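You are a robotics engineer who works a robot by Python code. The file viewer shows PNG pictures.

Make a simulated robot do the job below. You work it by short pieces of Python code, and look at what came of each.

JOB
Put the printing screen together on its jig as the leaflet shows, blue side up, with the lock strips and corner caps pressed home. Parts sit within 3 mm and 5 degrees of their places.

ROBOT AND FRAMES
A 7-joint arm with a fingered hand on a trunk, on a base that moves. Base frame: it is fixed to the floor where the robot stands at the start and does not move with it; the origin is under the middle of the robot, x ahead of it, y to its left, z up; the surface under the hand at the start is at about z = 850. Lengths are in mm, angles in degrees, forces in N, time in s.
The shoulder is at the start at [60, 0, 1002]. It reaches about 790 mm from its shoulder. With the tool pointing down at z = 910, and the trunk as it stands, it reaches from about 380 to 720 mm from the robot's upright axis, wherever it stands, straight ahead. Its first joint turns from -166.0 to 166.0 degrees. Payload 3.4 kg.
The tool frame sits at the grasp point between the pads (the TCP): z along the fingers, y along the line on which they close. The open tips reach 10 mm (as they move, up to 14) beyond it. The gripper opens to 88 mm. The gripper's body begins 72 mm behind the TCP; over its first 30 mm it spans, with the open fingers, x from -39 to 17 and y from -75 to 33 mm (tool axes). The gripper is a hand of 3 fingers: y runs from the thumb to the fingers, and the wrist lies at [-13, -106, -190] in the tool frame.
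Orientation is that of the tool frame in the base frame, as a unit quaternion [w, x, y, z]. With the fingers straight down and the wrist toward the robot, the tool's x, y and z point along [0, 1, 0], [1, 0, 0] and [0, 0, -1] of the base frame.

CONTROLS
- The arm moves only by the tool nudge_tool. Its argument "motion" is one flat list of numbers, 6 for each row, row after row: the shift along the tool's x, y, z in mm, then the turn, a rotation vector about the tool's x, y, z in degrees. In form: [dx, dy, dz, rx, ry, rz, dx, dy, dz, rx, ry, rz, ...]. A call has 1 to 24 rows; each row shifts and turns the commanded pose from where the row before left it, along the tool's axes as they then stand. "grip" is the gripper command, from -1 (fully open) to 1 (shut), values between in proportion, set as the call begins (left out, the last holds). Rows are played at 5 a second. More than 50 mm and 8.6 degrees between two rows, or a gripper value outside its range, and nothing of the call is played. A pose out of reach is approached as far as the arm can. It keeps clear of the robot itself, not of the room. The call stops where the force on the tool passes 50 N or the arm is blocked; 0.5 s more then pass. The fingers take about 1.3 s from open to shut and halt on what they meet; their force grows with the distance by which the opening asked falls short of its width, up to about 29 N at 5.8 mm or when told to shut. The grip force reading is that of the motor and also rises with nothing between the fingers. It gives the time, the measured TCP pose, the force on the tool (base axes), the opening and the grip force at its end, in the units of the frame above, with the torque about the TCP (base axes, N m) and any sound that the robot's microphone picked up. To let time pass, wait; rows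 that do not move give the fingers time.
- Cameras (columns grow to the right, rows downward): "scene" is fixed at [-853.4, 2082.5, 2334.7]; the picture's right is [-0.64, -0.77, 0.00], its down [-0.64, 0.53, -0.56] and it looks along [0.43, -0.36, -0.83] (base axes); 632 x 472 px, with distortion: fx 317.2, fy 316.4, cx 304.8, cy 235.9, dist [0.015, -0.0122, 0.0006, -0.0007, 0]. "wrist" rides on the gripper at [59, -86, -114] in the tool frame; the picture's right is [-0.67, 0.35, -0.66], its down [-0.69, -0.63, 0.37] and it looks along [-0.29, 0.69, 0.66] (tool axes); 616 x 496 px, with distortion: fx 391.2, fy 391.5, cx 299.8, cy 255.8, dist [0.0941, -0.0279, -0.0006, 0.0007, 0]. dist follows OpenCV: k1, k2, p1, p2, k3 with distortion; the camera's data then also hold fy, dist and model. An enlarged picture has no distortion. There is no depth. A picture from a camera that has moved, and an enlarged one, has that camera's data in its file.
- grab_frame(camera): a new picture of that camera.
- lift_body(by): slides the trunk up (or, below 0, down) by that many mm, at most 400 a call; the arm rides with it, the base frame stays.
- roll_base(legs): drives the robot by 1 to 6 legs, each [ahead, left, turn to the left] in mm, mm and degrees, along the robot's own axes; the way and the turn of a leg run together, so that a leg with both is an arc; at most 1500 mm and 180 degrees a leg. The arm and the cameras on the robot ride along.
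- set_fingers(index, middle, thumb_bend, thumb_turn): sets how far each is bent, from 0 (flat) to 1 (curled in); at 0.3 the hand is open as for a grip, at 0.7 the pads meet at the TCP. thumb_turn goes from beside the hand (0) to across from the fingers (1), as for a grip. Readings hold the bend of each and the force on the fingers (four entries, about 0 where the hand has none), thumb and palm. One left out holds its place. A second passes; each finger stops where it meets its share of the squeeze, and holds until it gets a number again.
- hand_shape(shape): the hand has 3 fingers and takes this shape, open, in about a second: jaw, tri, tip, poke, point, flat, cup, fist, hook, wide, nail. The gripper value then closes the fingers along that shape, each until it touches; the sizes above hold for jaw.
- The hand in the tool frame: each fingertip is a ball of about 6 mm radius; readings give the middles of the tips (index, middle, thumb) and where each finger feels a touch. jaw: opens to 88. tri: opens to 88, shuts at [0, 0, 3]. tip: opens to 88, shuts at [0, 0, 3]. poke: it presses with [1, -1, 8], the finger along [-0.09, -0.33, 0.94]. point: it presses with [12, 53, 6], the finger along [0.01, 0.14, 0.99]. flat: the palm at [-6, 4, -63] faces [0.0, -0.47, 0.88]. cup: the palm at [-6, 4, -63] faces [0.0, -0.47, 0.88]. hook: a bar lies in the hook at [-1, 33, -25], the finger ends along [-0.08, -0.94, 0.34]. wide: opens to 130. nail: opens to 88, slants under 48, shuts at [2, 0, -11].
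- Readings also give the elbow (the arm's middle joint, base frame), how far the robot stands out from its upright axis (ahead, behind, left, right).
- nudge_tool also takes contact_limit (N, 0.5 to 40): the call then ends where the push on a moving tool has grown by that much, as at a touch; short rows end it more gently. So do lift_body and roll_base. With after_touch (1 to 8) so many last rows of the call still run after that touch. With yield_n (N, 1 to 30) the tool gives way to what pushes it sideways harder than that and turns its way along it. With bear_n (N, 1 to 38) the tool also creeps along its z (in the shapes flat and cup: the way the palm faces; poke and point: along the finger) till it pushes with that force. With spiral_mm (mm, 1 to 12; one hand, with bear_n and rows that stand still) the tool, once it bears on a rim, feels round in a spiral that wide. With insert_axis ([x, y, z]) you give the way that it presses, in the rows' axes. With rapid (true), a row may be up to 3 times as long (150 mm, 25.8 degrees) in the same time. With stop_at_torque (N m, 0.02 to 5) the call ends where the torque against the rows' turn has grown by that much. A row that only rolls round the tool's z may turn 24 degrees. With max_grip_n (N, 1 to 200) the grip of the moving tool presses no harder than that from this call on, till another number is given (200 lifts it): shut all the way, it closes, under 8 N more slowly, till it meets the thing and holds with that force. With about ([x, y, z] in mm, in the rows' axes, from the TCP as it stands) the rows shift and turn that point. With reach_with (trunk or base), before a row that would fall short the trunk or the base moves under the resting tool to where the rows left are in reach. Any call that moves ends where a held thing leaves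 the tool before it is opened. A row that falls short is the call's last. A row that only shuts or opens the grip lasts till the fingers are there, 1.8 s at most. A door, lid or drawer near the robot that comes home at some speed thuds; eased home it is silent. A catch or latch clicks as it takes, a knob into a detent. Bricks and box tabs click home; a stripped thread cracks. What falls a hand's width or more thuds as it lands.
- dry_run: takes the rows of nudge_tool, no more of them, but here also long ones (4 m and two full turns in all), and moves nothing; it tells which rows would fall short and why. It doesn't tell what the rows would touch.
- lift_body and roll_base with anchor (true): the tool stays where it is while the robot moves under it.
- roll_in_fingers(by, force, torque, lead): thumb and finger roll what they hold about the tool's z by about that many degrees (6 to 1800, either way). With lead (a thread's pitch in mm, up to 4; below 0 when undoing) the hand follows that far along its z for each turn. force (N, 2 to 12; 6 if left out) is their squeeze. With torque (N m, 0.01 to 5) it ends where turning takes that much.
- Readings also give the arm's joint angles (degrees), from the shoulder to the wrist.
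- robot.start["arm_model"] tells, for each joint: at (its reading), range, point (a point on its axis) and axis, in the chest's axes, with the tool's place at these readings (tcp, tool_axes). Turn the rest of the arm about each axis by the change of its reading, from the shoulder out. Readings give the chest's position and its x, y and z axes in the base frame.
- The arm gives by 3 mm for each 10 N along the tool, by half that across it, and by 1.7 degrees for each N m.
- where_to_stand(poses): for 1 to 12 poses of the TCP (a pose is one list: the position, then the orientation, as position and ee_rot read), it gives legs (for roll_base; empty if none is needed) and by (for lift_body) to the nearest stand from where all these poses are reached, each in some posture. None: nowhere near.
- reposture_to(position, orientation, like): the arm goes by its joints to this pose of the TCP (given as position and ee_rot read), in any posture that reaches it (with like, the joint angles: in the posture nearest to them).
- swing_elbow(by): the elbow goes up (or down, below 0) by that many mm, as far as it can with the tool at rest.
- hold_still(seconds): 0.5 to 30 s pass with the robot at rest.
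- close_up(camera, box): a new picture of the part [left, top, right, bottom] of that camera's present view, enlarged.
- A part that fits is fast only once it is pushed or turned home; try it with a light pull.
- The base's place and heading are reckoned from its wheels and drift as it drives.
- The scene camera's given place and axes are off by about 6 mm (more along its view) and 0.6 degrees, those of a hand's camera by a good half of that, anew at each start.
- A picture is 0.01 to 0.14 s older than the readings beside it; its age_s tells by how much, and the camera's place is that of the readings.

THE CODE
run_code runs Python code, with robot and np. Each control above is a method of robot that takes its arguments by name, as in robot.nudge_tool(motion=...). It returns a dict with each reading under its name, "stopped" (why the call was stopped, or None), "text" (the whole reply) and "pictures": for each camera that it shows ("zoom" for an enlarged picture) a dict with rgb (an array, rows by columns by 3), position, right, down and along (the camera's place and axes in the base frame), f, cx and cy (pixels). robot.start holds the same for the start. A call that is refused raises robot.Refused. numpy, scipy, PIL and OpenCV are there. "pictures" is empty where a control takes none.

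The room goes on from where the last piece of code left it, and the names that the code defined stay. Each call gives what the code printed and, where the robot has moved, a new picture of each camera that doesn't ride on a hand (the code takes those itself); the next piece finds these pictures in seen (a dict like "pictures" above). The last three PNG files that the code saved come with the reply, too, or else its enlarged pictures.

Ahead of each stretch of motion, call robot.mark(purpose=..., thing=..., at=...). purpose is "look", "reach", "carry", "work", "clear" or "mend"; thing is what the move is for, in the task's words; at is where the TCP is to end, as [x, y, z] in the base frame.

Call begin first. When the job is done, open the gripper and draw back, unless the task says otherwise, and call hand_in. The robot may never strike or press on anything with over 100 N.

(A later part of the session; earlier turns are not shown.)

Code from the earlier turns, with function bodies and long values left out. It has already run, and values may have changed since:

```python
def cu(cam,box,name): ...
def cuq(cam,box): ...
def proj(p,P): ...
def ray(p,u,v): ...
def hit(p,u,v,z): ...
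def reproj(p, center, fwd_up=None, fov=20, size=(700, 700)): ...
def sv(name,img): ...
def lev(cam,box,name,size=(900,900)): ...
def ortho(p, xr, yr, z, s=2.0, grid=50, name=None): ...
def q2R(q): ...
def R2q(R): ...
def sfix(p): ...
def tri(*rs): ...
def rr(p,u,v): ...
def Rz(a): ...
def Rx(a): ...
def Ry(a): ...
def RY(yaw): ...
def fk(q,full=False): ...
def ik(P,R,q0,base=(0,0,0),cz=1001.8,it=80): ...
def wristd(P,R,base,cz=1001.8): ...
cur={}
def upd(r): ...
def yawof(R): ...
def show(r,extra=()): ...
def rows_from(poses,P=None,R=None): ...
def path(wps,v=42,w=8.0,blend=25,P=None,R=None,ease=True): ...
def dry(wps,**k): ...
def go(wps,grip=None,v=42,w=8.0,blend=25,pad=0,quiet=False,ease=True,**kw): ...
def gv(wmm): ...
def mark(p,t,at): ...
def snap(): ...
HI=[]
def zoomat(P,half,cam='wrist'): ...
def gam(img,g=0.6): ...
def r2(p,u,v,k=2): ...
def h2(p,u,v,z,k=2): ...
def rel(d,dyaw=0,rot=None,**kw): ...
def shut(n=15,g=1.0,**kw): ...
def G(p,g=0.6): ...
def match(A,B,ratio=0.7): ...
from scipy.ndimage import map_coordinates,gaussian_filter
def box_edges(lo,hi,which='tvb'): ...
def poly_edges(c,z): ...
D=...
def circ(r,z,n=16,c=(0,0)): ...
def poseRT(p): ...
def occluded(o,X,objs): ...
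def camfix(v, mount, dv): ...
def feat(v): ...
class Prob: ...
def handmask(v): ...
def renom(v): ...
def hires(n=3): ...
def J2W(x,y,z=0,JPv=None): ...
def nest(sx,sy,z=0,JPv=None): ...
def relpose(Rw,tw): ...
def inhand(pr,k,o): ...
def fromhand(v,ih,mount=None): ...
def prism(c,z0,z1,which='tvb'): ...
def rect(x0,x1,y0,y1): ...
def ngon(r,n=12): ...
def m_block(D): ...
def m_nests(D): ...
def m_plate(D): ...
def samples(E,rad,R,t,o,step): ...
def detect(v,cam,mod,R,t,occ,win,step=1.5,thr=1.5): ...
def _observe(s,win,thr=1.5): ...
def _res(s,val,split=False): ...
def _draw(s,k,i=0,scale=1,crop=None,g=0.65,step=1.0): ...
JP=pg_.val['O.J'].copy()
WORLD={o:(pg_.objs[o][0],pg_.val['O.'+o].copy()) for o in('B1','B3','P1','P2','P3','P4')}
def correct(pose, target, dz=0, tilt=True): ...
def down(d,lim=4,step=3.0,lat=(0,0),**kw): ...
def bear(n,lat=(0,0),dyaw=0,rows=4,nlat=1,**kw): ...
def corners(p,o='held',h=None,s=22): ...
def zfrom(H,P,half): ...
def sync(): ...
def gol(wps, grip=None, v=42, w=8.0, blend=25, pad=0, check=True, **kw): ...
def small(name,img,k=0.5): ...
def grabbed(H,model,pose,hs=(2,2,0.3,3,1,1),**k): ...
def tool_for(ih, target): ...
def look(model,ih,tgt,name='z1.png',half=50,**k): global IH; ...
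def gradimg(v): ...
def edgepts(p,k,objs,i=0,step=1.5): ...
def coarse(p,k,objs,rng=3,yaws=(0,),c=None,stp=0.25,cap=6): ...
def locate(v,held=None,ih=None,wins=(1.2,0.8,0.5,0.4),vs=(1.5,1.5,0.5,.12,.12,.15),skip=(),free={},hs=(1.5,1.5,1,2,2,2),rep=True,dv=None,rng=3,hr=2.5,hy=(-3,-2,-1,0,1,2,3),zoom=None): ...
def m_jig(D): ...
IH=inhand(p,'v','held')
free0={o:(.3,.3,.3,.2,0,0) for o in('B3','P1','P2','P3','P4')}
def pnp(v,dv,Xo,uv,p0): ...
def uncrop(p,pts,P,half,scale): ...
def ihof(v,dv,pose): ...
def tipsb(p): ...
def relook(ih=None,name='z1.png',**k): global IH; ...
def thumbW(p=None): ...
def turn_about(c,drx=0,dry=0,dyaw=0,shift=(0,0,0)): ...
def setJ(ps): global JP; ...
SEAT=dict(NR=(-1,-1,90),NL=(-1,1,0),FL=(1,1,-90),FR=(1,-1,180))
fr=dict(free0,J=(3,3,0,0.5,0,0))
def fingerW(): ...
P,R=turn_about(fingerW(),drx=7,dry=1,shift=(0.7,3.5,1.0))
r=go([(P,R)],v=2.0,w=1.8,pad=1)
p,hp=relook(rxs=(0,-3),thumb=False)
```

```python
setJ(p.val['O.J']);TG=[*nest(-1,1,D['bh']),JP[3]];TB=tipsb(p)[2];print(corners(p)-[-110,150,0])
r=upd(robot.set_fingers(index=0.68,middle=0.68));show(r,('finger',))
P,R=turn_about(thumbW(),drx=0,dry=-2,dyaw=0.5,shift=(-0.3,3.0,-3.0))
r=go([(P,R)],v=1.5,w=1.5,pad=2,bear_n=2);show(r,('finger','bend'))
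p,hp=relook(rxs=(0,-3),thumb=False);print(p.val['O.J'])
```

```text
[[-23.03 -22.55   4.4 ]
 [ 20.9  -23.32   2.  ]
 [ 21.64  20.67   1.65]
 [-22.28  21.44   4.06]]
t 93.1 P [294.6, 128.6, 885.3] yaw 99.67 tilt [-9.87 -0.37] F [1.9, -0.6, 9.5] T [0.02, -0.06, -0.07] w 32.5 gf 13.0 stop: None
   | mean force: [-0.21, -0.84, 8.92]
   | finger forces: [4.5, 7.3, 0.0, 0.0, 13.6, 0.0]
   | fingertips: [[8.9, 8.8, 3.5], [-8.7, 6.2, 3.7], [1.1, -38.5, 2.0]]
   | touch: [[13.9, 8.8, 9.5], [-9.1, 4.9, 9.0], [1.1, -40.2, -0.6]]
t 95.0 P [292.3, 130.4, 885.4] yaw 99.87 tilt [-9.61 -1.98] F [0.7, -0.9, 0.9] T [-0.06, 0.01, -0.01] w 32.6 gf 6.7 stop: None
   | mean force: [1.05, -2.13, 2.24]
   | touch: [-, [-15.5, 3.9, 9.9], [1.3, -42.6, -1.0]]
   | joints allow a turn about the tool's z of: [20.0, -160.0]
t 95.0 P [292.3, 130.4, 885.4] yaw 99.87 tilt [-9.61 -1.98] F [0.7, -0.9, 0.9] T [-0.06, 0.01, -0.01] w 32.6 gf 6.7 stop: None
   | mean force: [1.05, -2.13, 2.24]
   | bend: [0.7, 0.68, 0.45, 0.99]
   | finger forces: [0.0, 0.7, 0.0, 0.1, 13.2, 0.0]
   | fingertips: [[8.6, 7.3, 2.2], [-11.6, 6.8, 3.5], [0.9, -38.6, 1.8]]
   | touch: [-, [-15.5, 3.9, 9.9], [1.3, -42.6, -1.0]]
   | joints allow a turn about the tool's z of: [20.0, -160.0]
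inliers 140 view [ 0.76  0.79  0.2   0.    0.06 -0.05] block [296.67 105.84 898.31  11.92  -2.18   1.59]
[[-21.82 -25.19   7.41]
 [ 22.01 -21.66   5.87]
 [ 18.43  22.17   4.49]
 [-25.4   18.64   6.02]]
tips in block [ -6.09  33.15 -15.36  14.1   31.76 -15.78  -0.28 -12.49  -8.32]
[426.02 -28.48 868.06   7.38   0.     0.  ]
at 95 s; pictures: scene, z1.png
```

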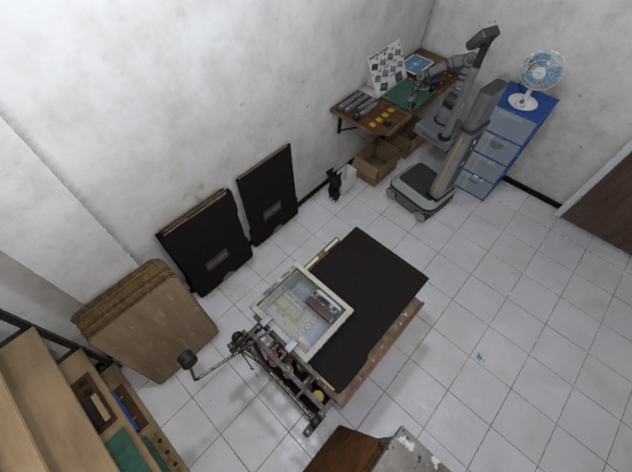

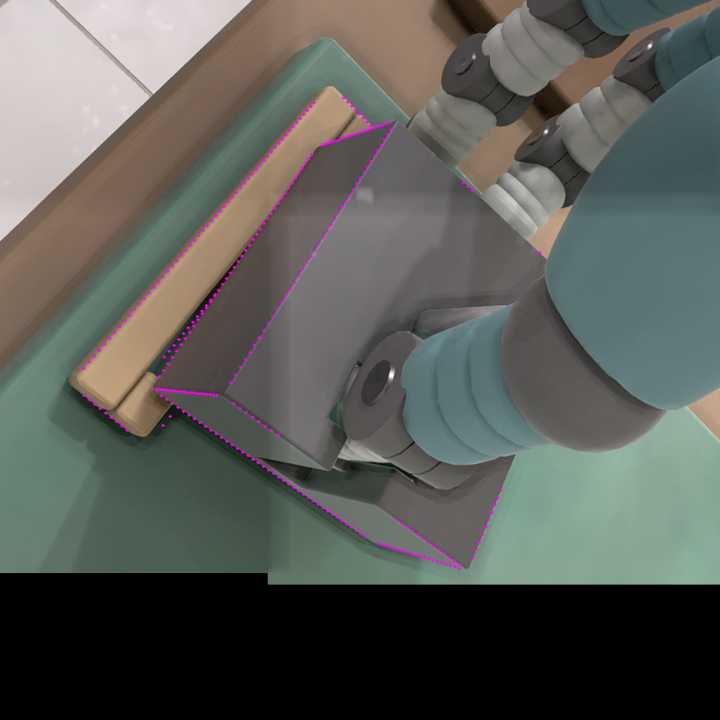

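```python
setJ(p.val['O.J']);TG=[*nest(-1,1,D['bh']),JP[3]];TB=tipsb(p)[2]
P,R=correct(hp,TG,dz=9.0)
r=go([(cur['P']+[0,0,4],cur['R']),(P,R)],v=2,w=1.5,blend=2,pad=1);show(r,('finger',))
r=upd(robot.set_fingers(index=0.44,middle=0.44));show(r,('finger','bend'))
free0['J']=(0.7,0.7,0,0.1,0,0)
p,hp=relook(rxs=(0,),thumb=False);print(p.val['O.J'])
```

```text
t 96.9 P [294.8, 133.6, 888.2] yaw 95.01 tilt [-7.91 -2.99] F [0.3, 0.1, 0.3] T [-0.04, 0.03, -0.01] w 31.5 gf 5.3 stop: None
   | touch: [-, -, [1.6, -40.9, -3.4]]
   | joints allow a turn about the tool's z of: [20.0, -170.0]
t 96.9 P [294.8, 133.6, 888.2] yaw 95.01 tilt [-7.91 -2.99] F [0.3, 0.1, 0.3] T [-0.04, 0.03, -0.01] w 31.5 gf 5.3 stop: None
   | finger forces: [0.0, 0.0, 0.1, 0.1, 11.7, 0.0]
   | fingertips: [[8.6, 7.3, 2.2], [-11.1, 5.2, 2.6], [0.2, -38.2, 1.8]]
   | touch: [-, -, [1.6, -40.9, -3.4]]
   | joints allow a turn about the tool's z of: [20.0, -170.0]
t 97.9 P [294.6, 133.7, 888.1] yaw 95.02 tilt [-7.91 -2.87] F [-0.4, 0.8, -0.4] T [0.0, 0.03, 0.0] w 57.4 gf 6.5 stop: None
   | mean force: [-0.03, 0.25, -0.61]
   | bend: [0.44, 0.45, 0.44, 0.99]
   | finger forces: [0.0, 0.1, 0.0, 0.0, 13.5, 0.1]
   | fingertips: [[5.3, 34.1, 2.0], [-8.4, 34.6, 5.1], [0.2, -38.2, 1.8]]
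   | touch: [-, -, [2.5, -41.0, -3.3]]
inliers 161 view [ 0.85 -0.09  0.72  0.09  0.01 -0.04] block [296.14 108.06 900.67   9.29   0.96  -0.97]
[[-22.05 -20.27   7.56]
 [ 21.92 -18.81   8.41]
 [ 20.44  25.16   9.02]
 [-23.52  23.7    8.16]]
tips in block [  0.35  58.8  -19.68  14.08  57.86 -22.56   0.31 -12.74  -8.07]
[426.17 -28.28 868.06   7.37   0.     0.  ]
at 98 s; pictures: scene, z1.png
```

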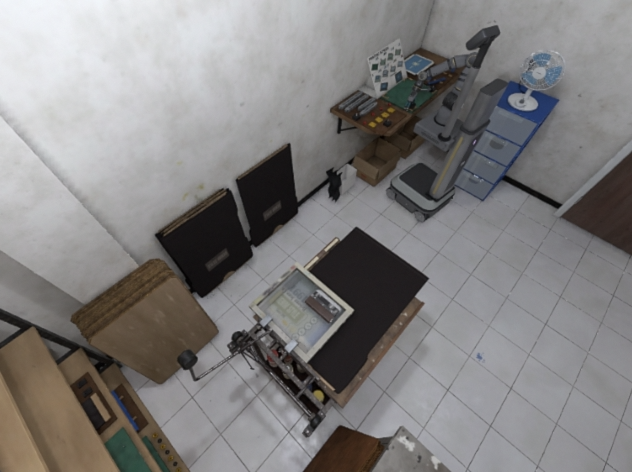

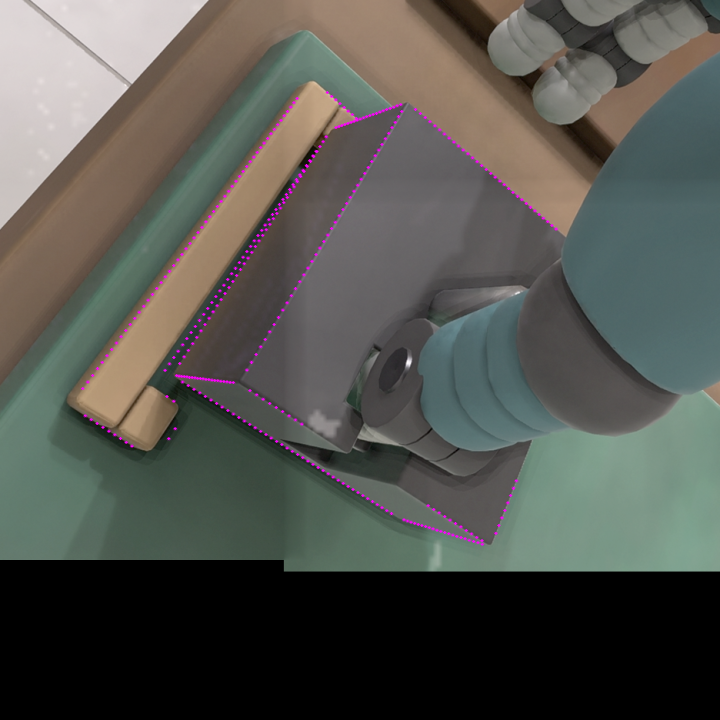

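```python
setJ(p.val['O.J']);TG=[*nest(-1,1,D['bh']),JP[3]];TB=tipsb(p)[2]
P,R=correct(hp,TG,dz=6.6)
r=go([(P,R)],v=1.5,w=1.2,pad=1);show(r,('finger',))
p,hp=relook(rxs=(0,),thumb=False);print(p.val['O.J'])
```

```text
t 99.2 P [296.6, 132.3, 885.8] yaw 93.24 tilt [-9.02 -1.75] F [-0.1, 1.3, -0.3] T [0.0, 0.03, -0.01] w 57.3 gf 6.5 stop: None
   | touch: [-, -, [1.6, -41.6, -2.4]]
   | joints allow a turn about the tool's z of: [20.0, -170.0]
t 99.2 P [296.6, 132.3, 885.8] yaw 93.24 tilt [-9.02 -1.75] F [-0.1, 1.3, -0.3] T [0.0, 0.03, -0.01] w 57.3 gf 6.5 stop: None
   | finger forces: [0.0, 0.1, 0.0, 0.0, 13.5, 0.0]
   | fingertips: [[5.3, 34.1, 2.0], [-9.4, 33.7, 3.1], [0.2, -38.2, 1.8]]
   | touch: [-, -, [1.6, -41.6, -2.4]]
   | joints allow a turn about the tool's z of: [20.0, -170.0]
inliers 161 view [ 1.35 -0.09  0.6   0.1   0.02 -0.03] block [297.9  106.92 898.72   7.59  -0.07  -0.2 ]
[[-21.71 -21.59   6.3 ]
 [ 22.29 -21.42   6.44]
 [ 22.13  22.58   6.37]
 [-21.87  22.41   6.22]]
tips in block [  0.61  58.74 -19.71  15.25  57.1  -20.47   0.32 -12.8   -8.08]
[426.11 -28.2  868.06   7.37   0.     0.  ]
at 99 s; pictures: scene, z1.png
```

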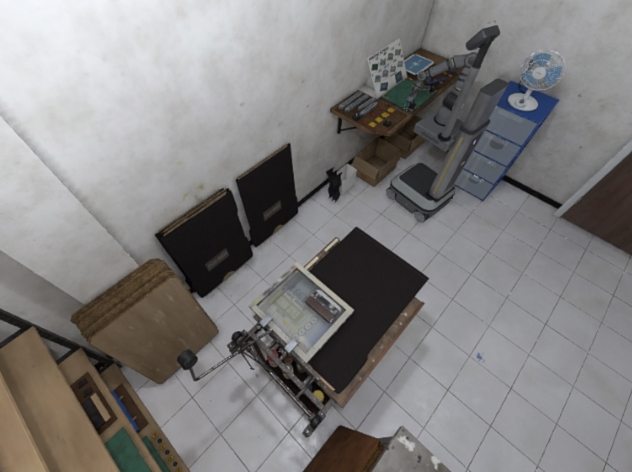

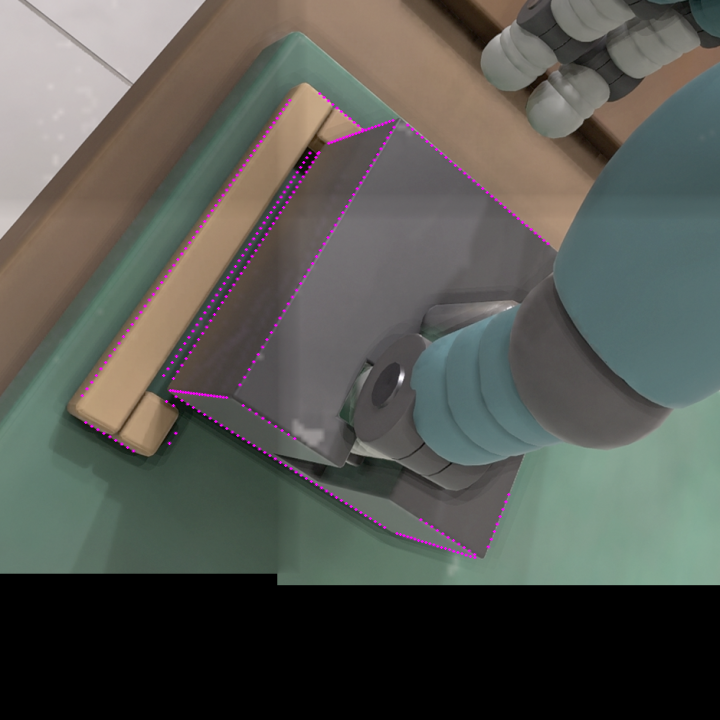

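```python
H=HI[-1];z=zfrom(H,nest(-1,1,10)+[-8,0,0],40)
for dx in(0,-0.8):
    p2=Prob();p2.view('v',[z],0);p2.val['V.v']=p.val['V.v'].copy()
    j=p.val['O.J'].copy();j[0]+=dx
    p2.obj('J',m_nests,j,(1,1,0.5,0.1,0,0));p2.obj('held',m_block,hp,(1,1,1,2,3,3));p2.solve((0.7,0.5,0.3));p2.report()
    print(corners(p2)@np.eye(3)-[-110,150,0]-(Rz(-JP[3])@(nest(-1,1,0,p2.val['O.J'])-nest(-1,1,0))))
sv('z1.png',p2.draw('v',scale=1.6,g=0.5))
```

```text
O.J [426.09 -28.18 868.05   7.37   0.     0.  ] +- [0.24 0.29 0.4  0.09 0.   0.  ]
O.held [297.92 106.94 898.62   7.55  -0.01  -0.32] +- [0.12 0.12 0.27 0.16 0.32 0.3 ]
v/J:66,0.03 v/held:157,0.02
[[-21.58 -21.64   6.15]
 [ 22.42 -21.5    6.39]
 [ 22.28  22.5    6.35]
 [-21.72  22.36   6.11]]
O.J [425.09 -28.28 868.03   7.38   0.     0.  ] +- [0.23 0.28 0.39 0.09 0.   0.  ]
O.held [297.92 106.94 898.62   7.55  -0.01  -0.32] +- [0.12 0.12 0.27 0.16 0.32 0.3 ]
v/J:79,0.04 v/held:157,0.02
[[-20.55 -21.65   6.17]
 [ 23.45 -21.51   6.41]
 [ 23.31  22.49   6.37]
 [-20.69  22.35   6.13]]
at 99 s; pictures: z1.png
```

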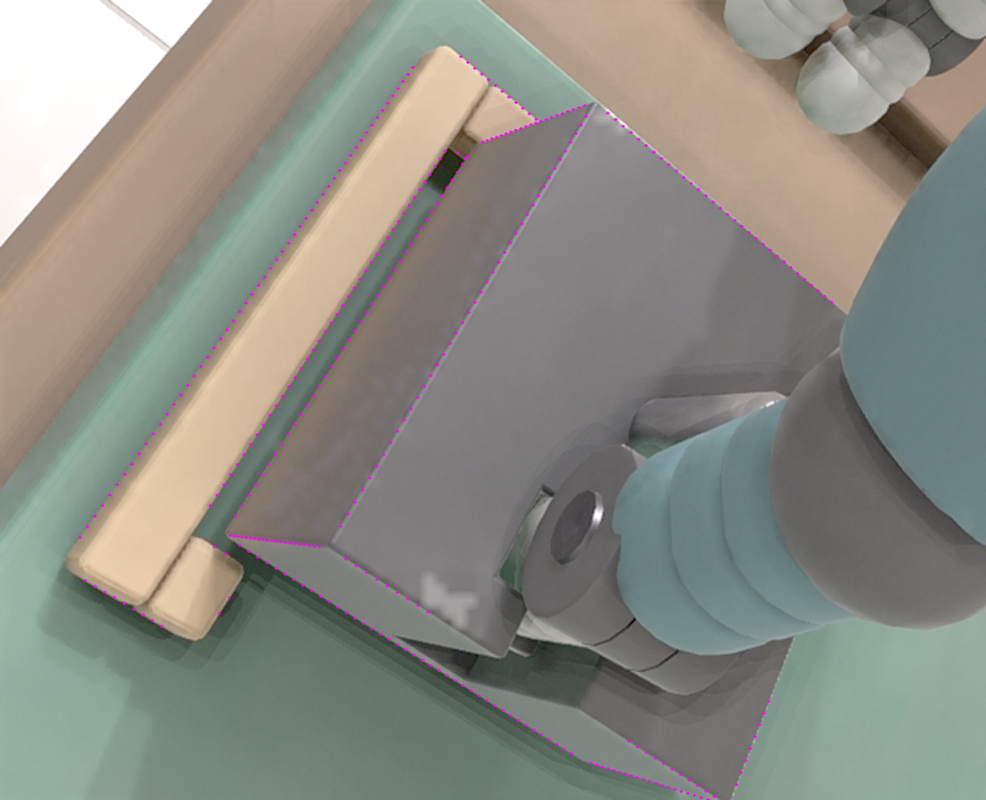

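```python
FEAT=['rgb']
def feat(v):
    k='f_'+FEAT[0]
    if k not in v:
        a=v['rgb'].astype(np.float32)
        if FEAT[0]=='rgb':
            f=np.sqrt(a/255.)*255;v[k]=np.stack([gaussian_filter(f[...,i],0.8) for i in range(3)])
        else:
            b=np.stack([gaussian_filter(a[...,i],0.7) for i in range(3)]);s=b.sum(0)+25
            f={'rg':(b[0]-b[1])/s*400,'br':(b[2]-b[0])/s*250}[FEAT[0]];v[k]=np.stack([f,f,f])
    return v[k]
def gradimg(v):
    k='g_'+FEAT[0]
    if k not in v:
        F=feat(v);v[k]=(np.stack([np.gradient(F[c],axis=1) for c in range(3)]),np.stack([np.gradient(F[c],axis=0) for c in range(3)]))
    return v[k]
m_nests.feat='rg'
def _observe(s,win,thr=1.5):
    s.obs=[];Dv=s.getD(s.val)
    for k,imgs in s.views.items():
        here=[o for o in s.objs if s.objs[o][1] is None or k in s.objs[o][1]]
        mod={o:s.objs[o][0](Dv) for o in here};rt={o:s.RT(o,s.val,Dv) for o in here}
        occ=[(*rt[o],mod[o][1]) for o in here]
        for i,v in enumerate(imgs):
            cam=s.cam(k,v,s.val)
            for o in here:
                if len(mod[o][0])==0:continue
                FEAT[0]=getattr(s.objs[o][0],'feat','rgb')
                d=detect(v,cam,mod[o],*rt[o],occ,win,thr=thr);FEAT[0]='rgb'
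                if d is not None:s.obs.append((k,i,o,d))
Prob.observe=_observe
def coarse(p,k,objs,rng=3,yaws=(0,),c=None,stp=0.25,cap=6,i=0):
    g=np.arange(-rng,rng+1e-6,stp);dd=np.array([(a,b,0) for a in g for b in g]);S=np.zeros((len(yaws),len(dd)))
    for fn in set(getattr(p.objs[o][0],'feat','rgb') for o in objs):
        try:v,cam,X,E=edgepts(p,k,[o for o in objs if getattr(p.objs[o][0],'feat','rgb')==fn],i)
        except ValueError:continue
        if len(X)<3:continue
        k_=1
        if len(X)>700:k_=len(X)/700;ii=np.linspace(0,len(X)-1,700).astype(int);X,E=X[ii],E[ii]
        FEAT[0]=fn;gx,gy=gradimg(v);FEAT[0]='rgb';cc=X.mean(0) if c is None else np.array(c[:3])
        dep=(X-cam['position'])@cam['along'];wt=np.clip(150/dep,0.2,1)**2*k_
        uv=proj(cam,X);tg=proj(cam,X+0.1*E)-uv;tg/=np.linalg.norm(tg,axis=1)[:,None]+1e-12
        nx=np.tile(-tg[:,1],len(dd));ny=np.tile(tg[:,0],len(dd))
        for j,y in enumerate(yaws):
            Xy=(X-cc)@Rz(y).T+cc;U=proj(cam,(Xy[None]+dd[:,None]).reshape(-1,3))
            ui=np.clip(np.round(U[:,0]).astype(int),0,gx.shape[2]-1);vi=np.clip(np.round(U[:,1]).astype(int),0,gx.shape[1]-1)
            s=np.sqrt(((gx[:,vi,ui]*nx+gy[:,vi,ui]*ny)**2).mean(0)).reshape(len(dd),-1)
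            S[j]+=(np.minimum(s,cap)*wt).sum(1)
    if S.max()==0:return np.zeros(3)
    j,a=np.unravel_index(S.argmax(),S.shape);return np.array([dd[a,0],dd[a,1],yaws[j]])
def slim():
    for h in HI[:-3]:
        for k in [k for k in h if k[:2] in('f_','g_') or k in('fimg','gimg')]:del h[k]
slim()
setJ(p2.val['O.J']);TG=[*nest(-1,1,D['bh']),JP[3]]
P,R=correct(p2.val['O.held'],TG,dz=6.2);print(P-cur['P'])
r=go([(P,R)],v=1.5,w=1.2,pad=0)
r=down(7,3,step=2.4)
free0['J']=(1.1,1.1,0,0.1,0,0)
p,hp=relook(rxs=(0,),thumb=False);print(p.val['O.J'])
```

```text
[-1.17 -0.59 -0.05]
t 100.0 P [296.6, 131.3, 887.8] yaw 93.38 tilt [-8.79 -1.41] F [-0.2, -0.6, 0.0] T [0.03, 0.02, 0.02] w 57.3 gf 6.8 stop: None
   | touch: [-, -, [1.5, -40.8, -3.5]]
   | joints allow a turn about the tool's z of: [20.0, -170.0]
t 101.1 P [295.1, 130.5, 880.0] yaw 93.38 tilt [-8.79 -1.41] F [0.8, -0.1, 0.6] T [0.01, -0.02, -0.03] w 57.4 gf 7.4 stop: None
   | touch: [-, -, [1.4, -41.1, -3.3]]
   | joints allow a turn about the tool's z of: [20.0, -170.0]
inliers 118 view [ 1.67  0.33  0.45  0.12  0.   -0.07] block [297.03 105.62 892.27   7.52   0.27   0.26]
[[-21.84 -22.69  -0.11]
 [ 22.16 -22.58  -0.28]
 [ 22.05  21.42  -0.05]
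 [-21.95  21.31   0.12]]
tips in block [  0.27  58.59 -19.44  14.91  57.   -20.18   0.15 -12.92  -7.66]
[425.09 -28.38 868.03   7.39   0.     0.  ]
at 101 s; pictures: scene, z1.png
```

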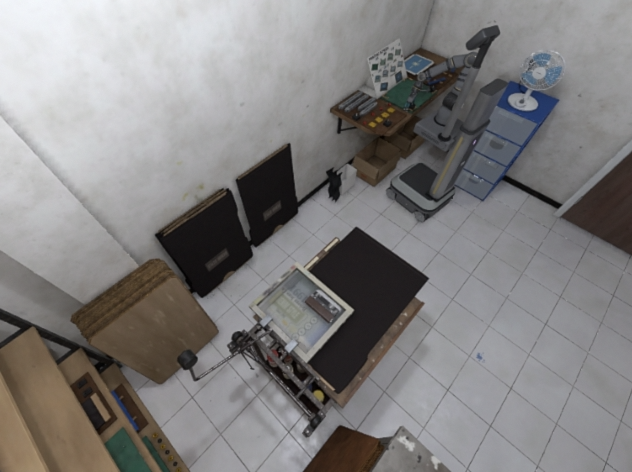

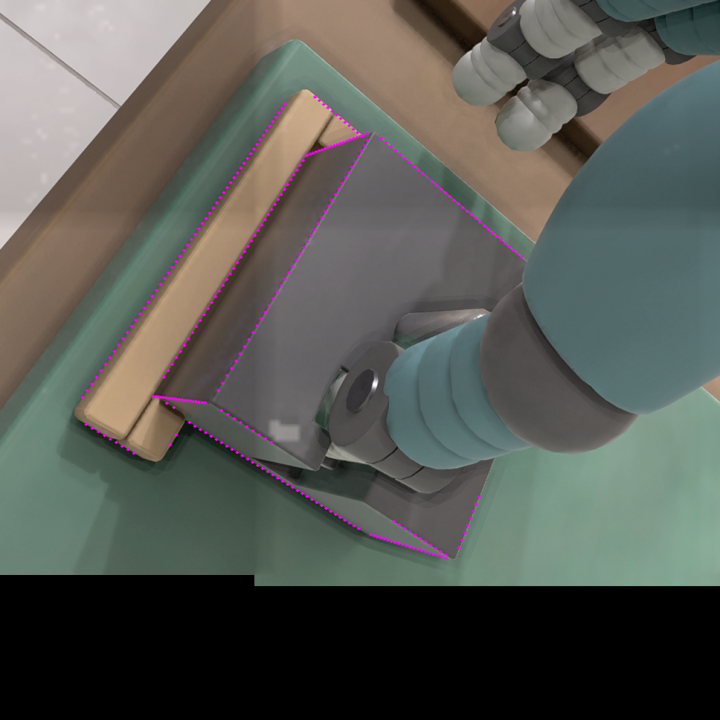

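```python
setJ(p.val['O.J']);TG=[*nest(-1,1,D['bh']),JP[3]];TB=tipsb(p)[2]
P,R=turn_about(thumbW(),shift=(0,5.5,0))
r=go([(P,R)],v=2.0,w=1.5,pad=0);show(r,('finger',))
P,R=turn_about(thumbW(),drx=10.5,dry=1,dyaw=3,shift=(0,0.8,0.5))
r=go([(P,R)],v=2.0,w=1.6,pad=1);show(r,('finger','bend'))
p,hp=relook(rxs=(-10,-6),thumb=False);print(p.val['O.J'])
```

```text
t 102.1 P [295.3, 135.0, 878.8] yaw 93.37 tilt [-8.79 -1.52] F [0.7, -2.5, 0.9] T [-0.03, -0.01, 0.01] w 59.3 gf 6.1 stop: None
   | touch: [-, -, [1.0, -42.5, -1.7]]
   | joints allow a turn about the tool's z of: [20.0, -170.0]
t 102.1 P [295.3, 135.0, 878.8] yaw 93.37 tilt [-8.79 -1.52] F [0.7, -2.5, 0.9] T [-0.03, -0.01, 0.01] w 59.3 gf 6.1 stop: None
   | finger forces: [0.0, 0.0, 0.0, 0.0, 12.5, 0.0]
   | fingertips: [[5.3, 34.1, 2.0], [-9.4, 33.7, 3.1], [-1.3, -40.3, 2.0]]
   | touch: [-, -, [1.0, -42.5, -1.7]]
   | joints allow a turn about the tool's z of: [20.0, -170.0]
t 104.5 P [293.5, 135.3, 886.3] yaw 96.07 tilt [1.44 0.99] F [0.4, -3.4, -0.9] T [-0.05, 0.0, -0.04] w 61.5 gf 8.3 stop: None
   | touch: [-, -, [2.1, -44.2, -1.8]]
   | joints allow a turn about the tool's z of: [20.0, -170.0]
t 104.5 P [293.5, 135.3, 886.3] yaw 96.07 tilt [1.44 0.99] F [0.4, -3.4, -0.9] T [-0.05, 0.0, -0.04] w 61.5 gf 8.3 stop: None
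   | bend: [0.44, 0.44, 0.41, 0.98]
   | finger forces: [0.0, 0.1, 0.0, 0.0, 17.2, 0.0]
   | fingertips: [[5.3, 34.1, 2.0], [-9.4, 33.7, 3.1], [1.2, -41.4, 1.8]]
   | touch: [-, -, [2.1, -44.2, -1.8]]
   | joints allow a turn about the tool's z of: [20.0, -170.0]
inliers 108 view [ 1.47  0.68  0.59  0.07  0.03 -0.06] block [296.56 107.06 892.07   7.23   0.06  -0.51]
[[-21.9  -21.1   -0.48]
 [ 22.1  -21.22  -0.09]
 [ 22.21  22.78  -0.09]
 [-21.78  22.9   -0.48]]
tips in block [ -2.62  63.13  -6.16  12.04  62.47  -7.61  -0.07 -12.41  -8.07]
[425.06 -28.43 868.03   7.39   0.     0.  ]
at 104 s; pictures: scene, z1.png
```

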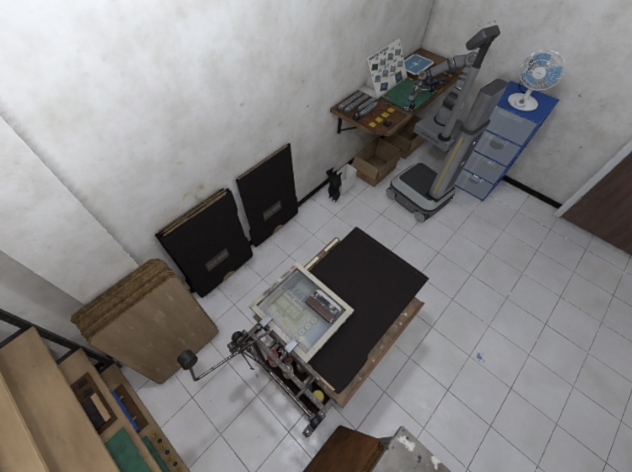

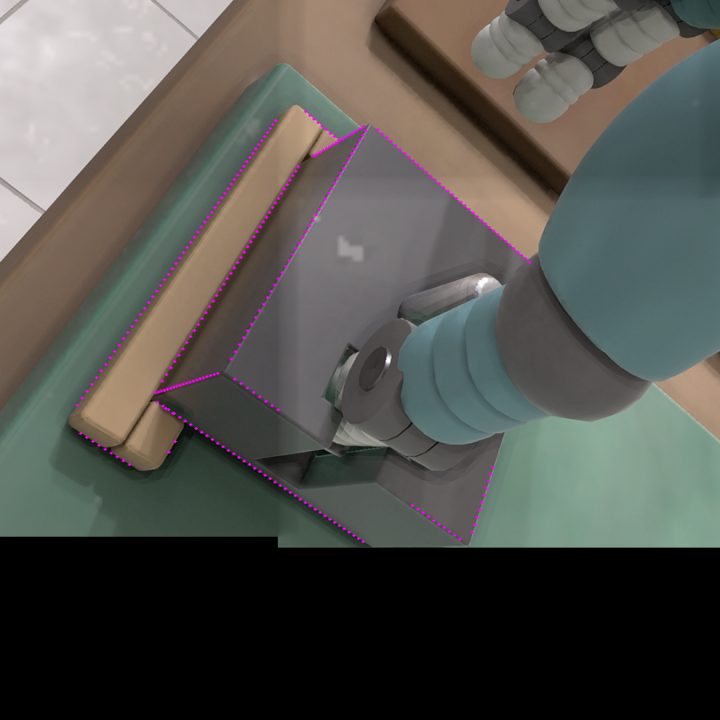

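```python
r=upd(robot.set_fingers(index=0.73,middle=0.73));show(r,('finger',))
P,R=turn_about(thumbW(),drx=-1,dyaw=2,shift=(0,-9.5,0))
r=go([(P,R)],v=2.5,w=1.5,pad=1);show(r,('finger','bend'))
p,hp=relook(rxs=(0,),thumb=False);print(p.val['O.J'])
```

```text
t 105.5 P [293.5, 135.2, 886.5] yaw 95.95 tilt [1.55 1.  ] F [-0.2, -3.2, 0.2] T [-0.02, 0.01, -0.04] w 28.5 gf 7.8 stop: None
   | mean force: [0.31, -3.06, -0.71]
   | finger forces: [0.0, 0.0, 0.0, 0.1, 14.6, 0.0]
   | fingertips: [[5.3, 1.9, -0.4], [-9.1, 1.6, -0.8], [1.2, -41.4, 1.8]]
   | touch: [-, -, [1.8, -42.5, -0.9]]
t 107.1 P [292.8, 128.4, 887.6] yaw 98.14 tilt [0.86 0.87] F [0.0, 7.6, -0.3] T [0.05, 0.03, 0.02] w 23.0 gf 11.5 stop: None
   | touch: [[3.2, -3.8, 0.5], [-8.7, -4.0, -1.1], [0.6, -40.3, -0.5]]
   | joints allow a turn about the tool's z of: [20.0, -160.0]
t 107.1 P [292.8, 128.4, 887.6] yaw 98.14 tilt [0.86 0.87] F [0.0, 7.6, -0.3] T [0.05, 0.03, 0.02] w 23.0 gf 11.5 stop: None
   | bend: [0.73, 0.73, 0.47, 0.99]
   | finger forces: [4.8, 1.9, 0.0, 0.0, 15.5, 0.0]
   | fingertips: [[2.8, 0.5, 1.5], [-8.4, -0.3, -1.4], [0.9, -38.5, 2.3]]
   | touch: [[3.2, -3.8, 0.5], [-8.7, -4.0, -1.1], [0.6, -40.3, -0.5]]
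   | joints allow a turn about the tool's z of: [20.0, -160.0]
inliers 73 view [ 1.1   0.19  0.25  0.03  0.05 -0.07] block [296.91 102.83 894.95   5.58   3.02   0.92]
[[-23.17 -23.35   1.68]
 [ 20.81 -24.72   1.2 ]
 [ 22.21  19.19   3.57]
 [-21.77  20.57   4.05]]
tips in block [ -3.22  25.82 -10.     8.01  25.63  -7.12   0.41 -13.06  -9.35]
[425.25 -28.41 868.03   7.39   0.     0.  ]
at 107 s; pictures: scene, z1.png
```

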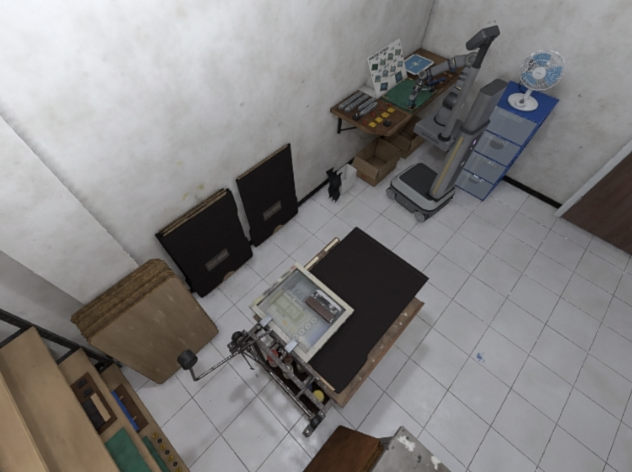

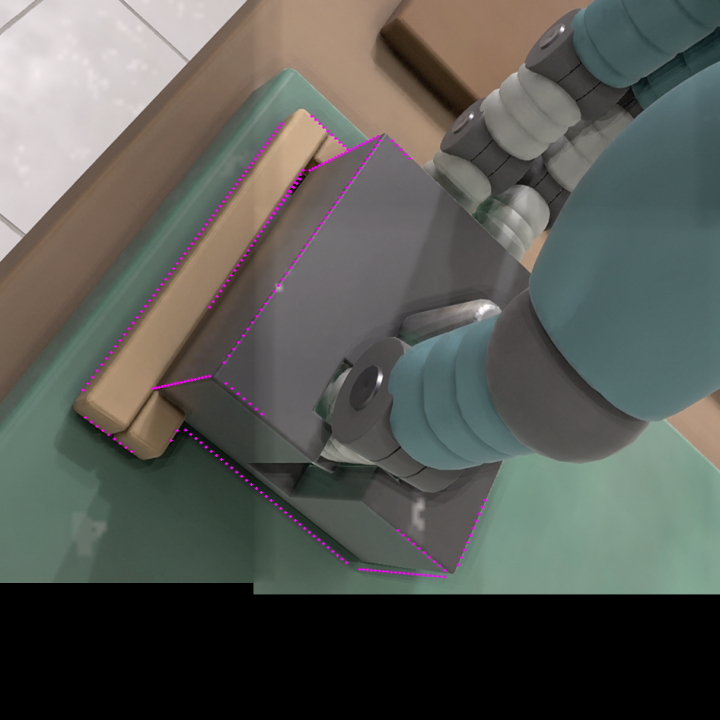

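```python
P1,R1=turn_about(thumbW(),drx=-4.5,shift=(0,-2.0,-0.7))
r=go([(P1,R1)],v=2,w=1.5,pad=0);show(r,('finger',))
P,R=turn_about(fingerW(),drx=-7,shift=(0,-0.5,0.0))
r=go([(P,R)],v=2,w=1.3,pad=1);show(r,('finger','bend'))
p,hp=relook(rxs=(7,4,10),thumb=False);print(p.val['O.J'])
```

```text
t 108.8 P [292.8, 129.1, 884.4] yaw 98.06 tilt [-3.93  0.3 ] F [0.1, 8.1, 0.4] T [-0.04, 0.05, -0.03] w 23.3 gf 12.8 stop: None
   | touch: [[4.9, -2.3, -0.2], [-8.9, -2.9, -1.4], [0.7, -40.2, -0.1]]
   | joints allow a turn about the tool's z of: [20.0, -170.0]
t 108.8 P [292.8, 129.1, 884.4] yaw 98.06 tilt [-3.93  0.3 ] F [0.1, 8.1, 0.4] T [-0.04, 0.05, -0.03] w 23.3 gf 12.8 stop: None
   | finger forces: [5.3, 2.9, 0.1, 0.0, 16.5, 0.0]
   | fingertips: [[6.5, 1.6, -0.6], [-9.3, 2.9, -0.6], [0.9, -35.5, 2.4]]
   | touch: [[4.9, -2.3, -0.2], [-8.9, -2.9, -1.4], [0.7, -40.2, -0.1]]
   | joints allow a turn about the tool's z of: [20.0, -170.0]
t 111.1 P [289.7, 130.1, 883.3] yaw 98.24 tilt [-10.07  -0.72] F [-3.8, 14.3, -0.1] T [0.39, 0.05, -0.07] w 22.3 gf 28.0 stop: None
   | touch: [[2.5, -2.5, 1.3], [-2.7, 2.3, -0.9], [-0.4, -41.0, 2.9]]
   | joints allow a turn about the tool's z of: [20.0, -160.0]
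t 111.1 P [289.7, 130.1, 883.3] yaw 98.24 tilt [-10.07  -0.72] F [-3.8, 14.3, -0.1] T [0.39, 0.05, -0.07] w 22.3 gf 28.0 stop: None
   | bend: [0.73, 0.73, 0.47, 1.0]
   | finger forces: [17.2, 4.0, 0.0, 0.0, 36.1, 0.1]
   | fingertips: [[3.0, 0.4, 1.0], [-6.2, 0.2, 0.1], [0.5, -36.8, 2.0]]
   | touch: [[2.5, -2.5, 1.3], [-2.7, 2.3, -0.9], [-0.4, -41.0, 2.9]]
   | joints allow a turn about the tool's z of: [20.0, -160.0]
inliers 113 view [ 2.02 -0.49  0.07  0.03  0.05 -0.12] block [295.58 105.28 895.1    6.14  -0.59  -3.  ]
[[-22.48 -22.74   2.  ]
 [ 21.46 -23.67   4.25]
 [ 22.43  20.31   3.55]
 [-21.5   21.25   1.31]]
tips in block [ -4.89  24.92 -12.12   4.35  25.19 -11.78  -0.8  -11.85  -7.42]
[425.12 -28.55 868.03   7.4    0.     0.  ]
at 111 s; pictures: scene, z1.png
```

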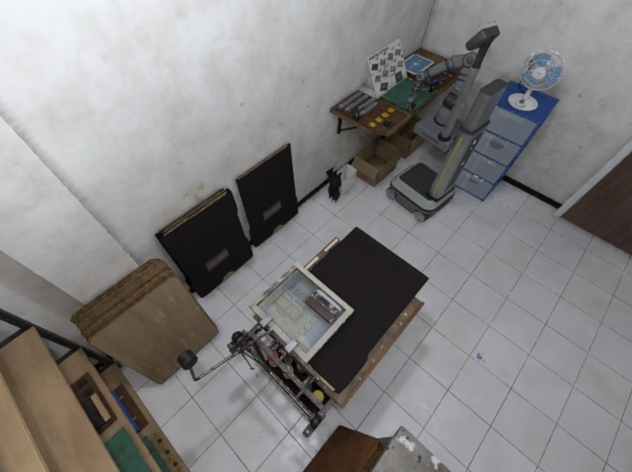

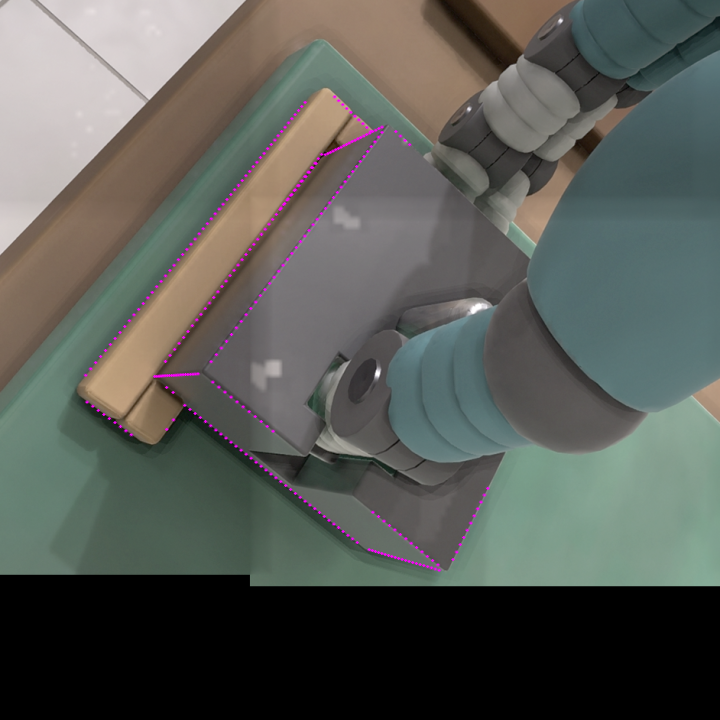

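```python
r=upd(robot.set_fingers(thumb_bend=0.47));show(r,('finger','bend'))
p,hp=relook(rxs=(0,),thumb=False);print(p.val['O.J'])
```

```text
t 112.5 P [291.8, 128.3, 883.5] yaw 98.01 tilt [-10.53  -0.85] F [-2.9, 9.6, 0.4] T [0.21, 0.02, -0.19] w 22.5 gf 20.2 stop: None
   | mean force: [-2.31, 7.87, -0.13]
   | bend: [0.72, 0.73, 0.47, 0.99]
   | finger forces: [14.4, 6.5, 0.0, 0.1, 19.7, 0.1]
   | fingertips: [[4.7, 1.6, 1.4], [-9.6, 3.0, -0.3], [-0.1, -36.2, 2.6]]
   | touch: [[5.2, -1.0, 1.5], [-8.2, -1.5, 2.1], [-0.9, -37.9, 1.0]]
inliers 114 view [ 1.19  0.12 -0.06 -0.03  0.08 -0.09] block [296.24 105.06 895.18   6.42  -0.16  -1.84]
[[-22.22 -22.89   2.28]
 [ 21.75 -23.63   3.67]
 [ 22.5   20.36   3.4 ]
 [-21.48  21.1    2.01]]
tips in block [ -5.79  24.86 -13.03   8.51  26.91 -12.21   0.21 -12.42  -7.77]
[425.18 -28.4  868.03   7.4    0.     0.  ]
at 112 s; pictures: scene, z1.png
```

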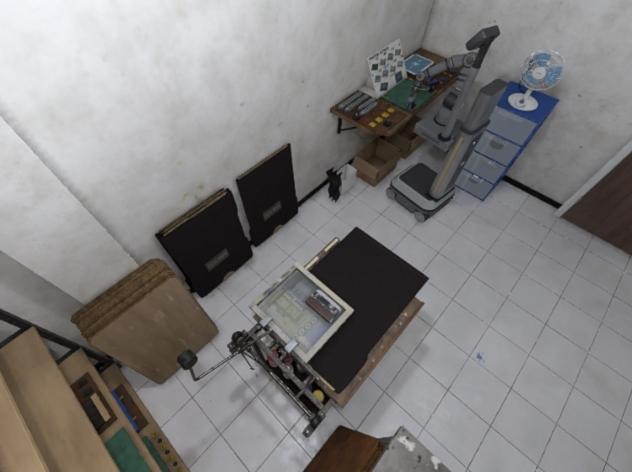

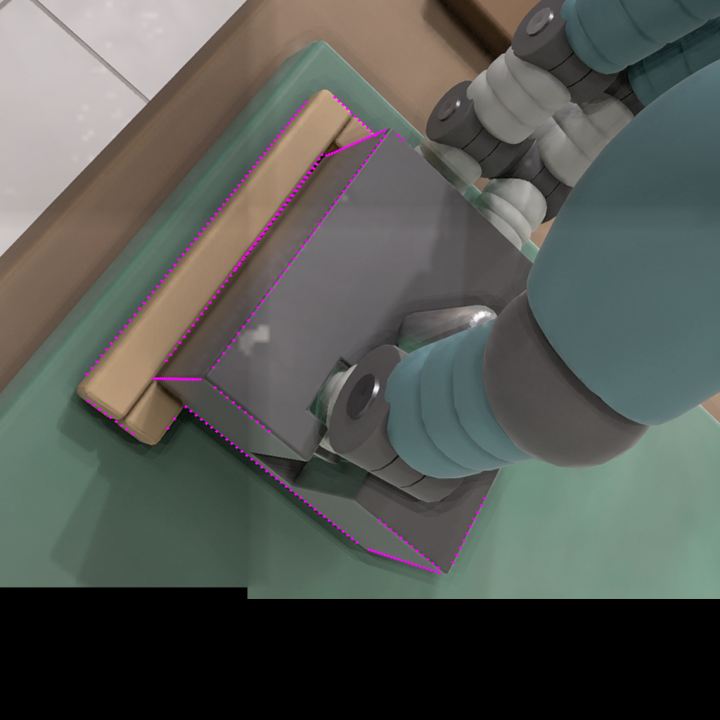

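```python
setJ(p.val['O.J']);TG=[*nest(-1,1,D['bh']),JP[3]]
P,R=turn_about(thumbW(),drx=1.5,shift=(-0.8,5.0,0.3))
r=go([(P,R)],v=2.5,w=1.5,pad=0,quiet=True)
r=upd(robot.set_fingers(thumb_bend=0.39));show(r,('finger',))
P,R=turn_about(thumbW(),drx=8,dry=1,shift=(0,3.5,-3.0))
r=go([(P,R)],v=2.0,w=1.6,pad=1);show(r,('finger','bend'))
p,hp=relook(rxs=(-9,-5),thumb=False);print(p.val['O.J'])
```

```text
t 115.7 P [292.0, 130.4, 884.1] yaw 97.78 tilt [-9.51 -0.53] F [-2.7, 2.2, 0.0] T [0.06, 0.01, -0.08] w 25.8 gf 13.4 stop: None
   | mean force: [-2.6, 6.28, 0.3]
   | finger forces: [0.0, 2.2, 0.0, 0.1, 24.8, 0.0]
   | fingertips: [[5.3, 2.7, 0.0], [-8.5, 2.1, -1.2], [-1.7, -37.5, 3.0]]
   | touch: [-, [-7.8, -2.5, -0.2], [-2.2, -40.4, 2.7]]
t 117.4 P [291.9, 132.6, 884.9] yaw 97.62 tilt [-3.96  0.77] F [-1.7, -0.7, 0.7] T [0.01, -0.03, -0.1] w 25.9 gf 9.8 stop: stopped in row 7: the held thing left the tool; the commanded pose is now the measured one
   | touch: [-, -, [-2.4, -42.3, 0.8]]
   | joints allow a turn about the tool's z of: [20.0, -160.0]
   | stopped in row 7: the held thing left the tool; the commanded pose is now the measured one
t 117.4 P [291.9, 132.6, 884.9] yaw 97.62 tilt [-3.96  0.77] F [-1.7, -0.7, 0.7] T [0.01, -0.03, -0.1] w 25.9 gf 9.8 stop: stopped in row 7: the held thing left the tool; the commanded pose is now the measured one
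   | bend: [0.73, 0.73, 0.42, 1.0]
   | finger forces: [0.0, 0.0, 0.1, 0.0, 19.5, 0.0]
   | fingertips: [[5.1, 0.2, 0.7], [-8.2, 2.0, -0.5], [-2.0, -40.2, 2.2]]
   | touch: [-, -, [-2.4, -42.3, 0.8]]
   | joints allow a turn about the tool's z of: [20.0, -160.0]
   | stopped in row 7: the held thing left the tool; the commanded pose is now the measured one
inliers 123 view [ 0.97  0.79  0.69  0.12  0.04 -0.05] block [297.65 107.31 893.27   8.72  -1.62  -0.85]
[[-20.22 -22.22   1.36]
 [ 23.76 -21.19   1.82]
 [ 22.76  22.77   0.49]
 [-21.23  21.75   0.03]]
tips in block [ -5.96  26.99  -7.41   7.4   28.57  -6.72   0.33 -13.57  -7.66]
[425.22 -28.29 868.03   7.4    0.     0.  ]
at 117 s; pictures: scene, z1.png
```

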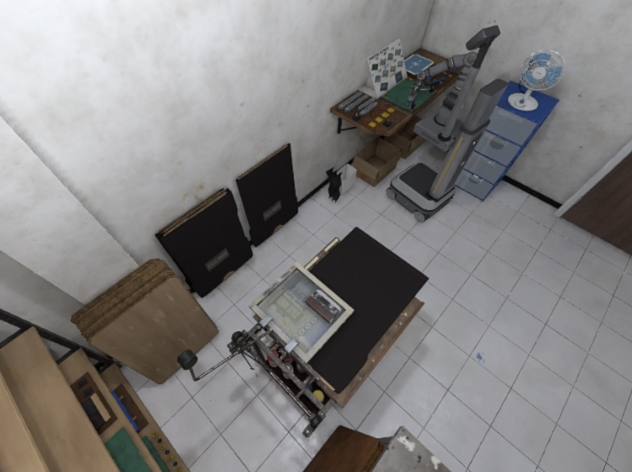

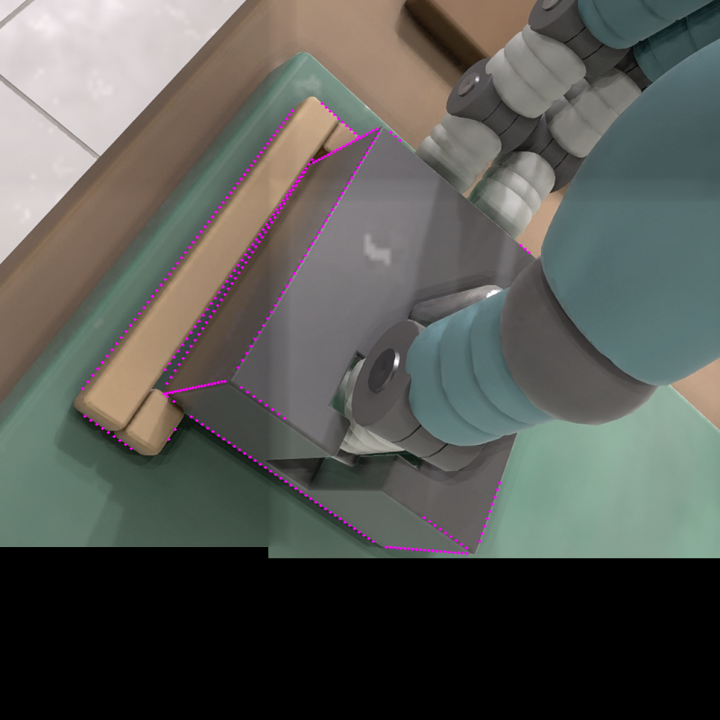

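```python
P,R=turn_about(thumbW(),shift=(-1.8,4.5,-1.5))
r=go([(P,R)],v=2.5,w=1.5,pad=0);show(r,('finger',))
P,R=turn_about(thumbW(),drx=13,dry=0,shift=(0,1.5,0.3))
r=go([(P,R)],v=2.0,w=1.8,pad=1);show(r,('finger','bend'))
p,hp=relook(rxs=(-12,-8),thumb=False);print(p.val['O.J'])
```

```text
t 118.4 P [288.3, 136.2, 885.7] yaw 97.62 tilt [-4.18  0.64] F [0.2, -3.5, 3.8] T [-0.06, -0.02, -0.06] w 28.9 gf 11.5 stop: None
   | touch: [-, -, [-2.8, -45.2, 0.5]]
   | joints allow a turn about the tool's z of: [20.0, -170.0]
t 118.4 P [288.3, 136.2, 885.7] yaw 97.62 tilt [-4.18  0.64] F [0.2, -3.5, 3.8] T [-0.06, -0.02, -0.06] w 28.9 gf 11.5 stop: None
   | finger forces: [0.0, 0.1, 0.1, 0.0, 22.7, 0.0]
   | fingertips: [[4.2, 0.1, -0.2], [-8.2, 2.0, -0.5], [-2.8, -42.5, 1.5]]
   | touch: [-, -, [-2.8, -45.2, 0.5]]
   | joints allow a turn about the tool's z of: [20.0, -170.0]
t 120.5 P [290.2, 138.5, 894.4] yaw 97.59 tilt [8.67 2.64] F [-1.8, -4.1, -1.4] T [-0.06, 0.05, -0.11] w 31.3 gf 11.2 stop: None
   | touch: [-, -, [-2.3, -47.0, -2.0]]
   | joints allow a turn about the tool's z of: [20.0, -170.0]
t 120.5 P [290.2, 138.5, 894.4] yaw 97.59 tilt [8.67 2.64] F [-1.8, -4.1, -1.4] T [-0.06, 0.05, -0.11] w 31.3 gf 11.2 stop: None
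   | bend: [0.73, 0.73, 0.4, 1.0]
   | finger forces: [0.0, 0.0, 0.1, 0.0, 21.7, 0.0]
   | fingertips: [[4.2, 0.1, -0.2], [-8.2, 2.0, -0.5], [-1.7, -44.9, 1.6]]
   | touch: [-, -, [-2.3, -47.0, -2.0]]
   | joints allow a turn about the tool's z of: [20.0, -170.0]
inliers 43 view [ 1.27 -0.55  0.07  0.03  0.03 -0.09] block [295.74 110.58 895.01   8.    -0.57   0.92]
[[-22.65 -17.92   3.21]
 [ 21.34 -17.46   2.44]
 [ 20.87  26.53   2.11]
 [-23.12  26.07   2.87]]
tips in block [ -4.6   27.78  -0.09   7.81  29.57   0.42   1.09 -16.34  -9.25]
[425.3  -28.31 868.03   7.4    0.     0.  ]
at 121 s; pictures: scene, z1.png
```

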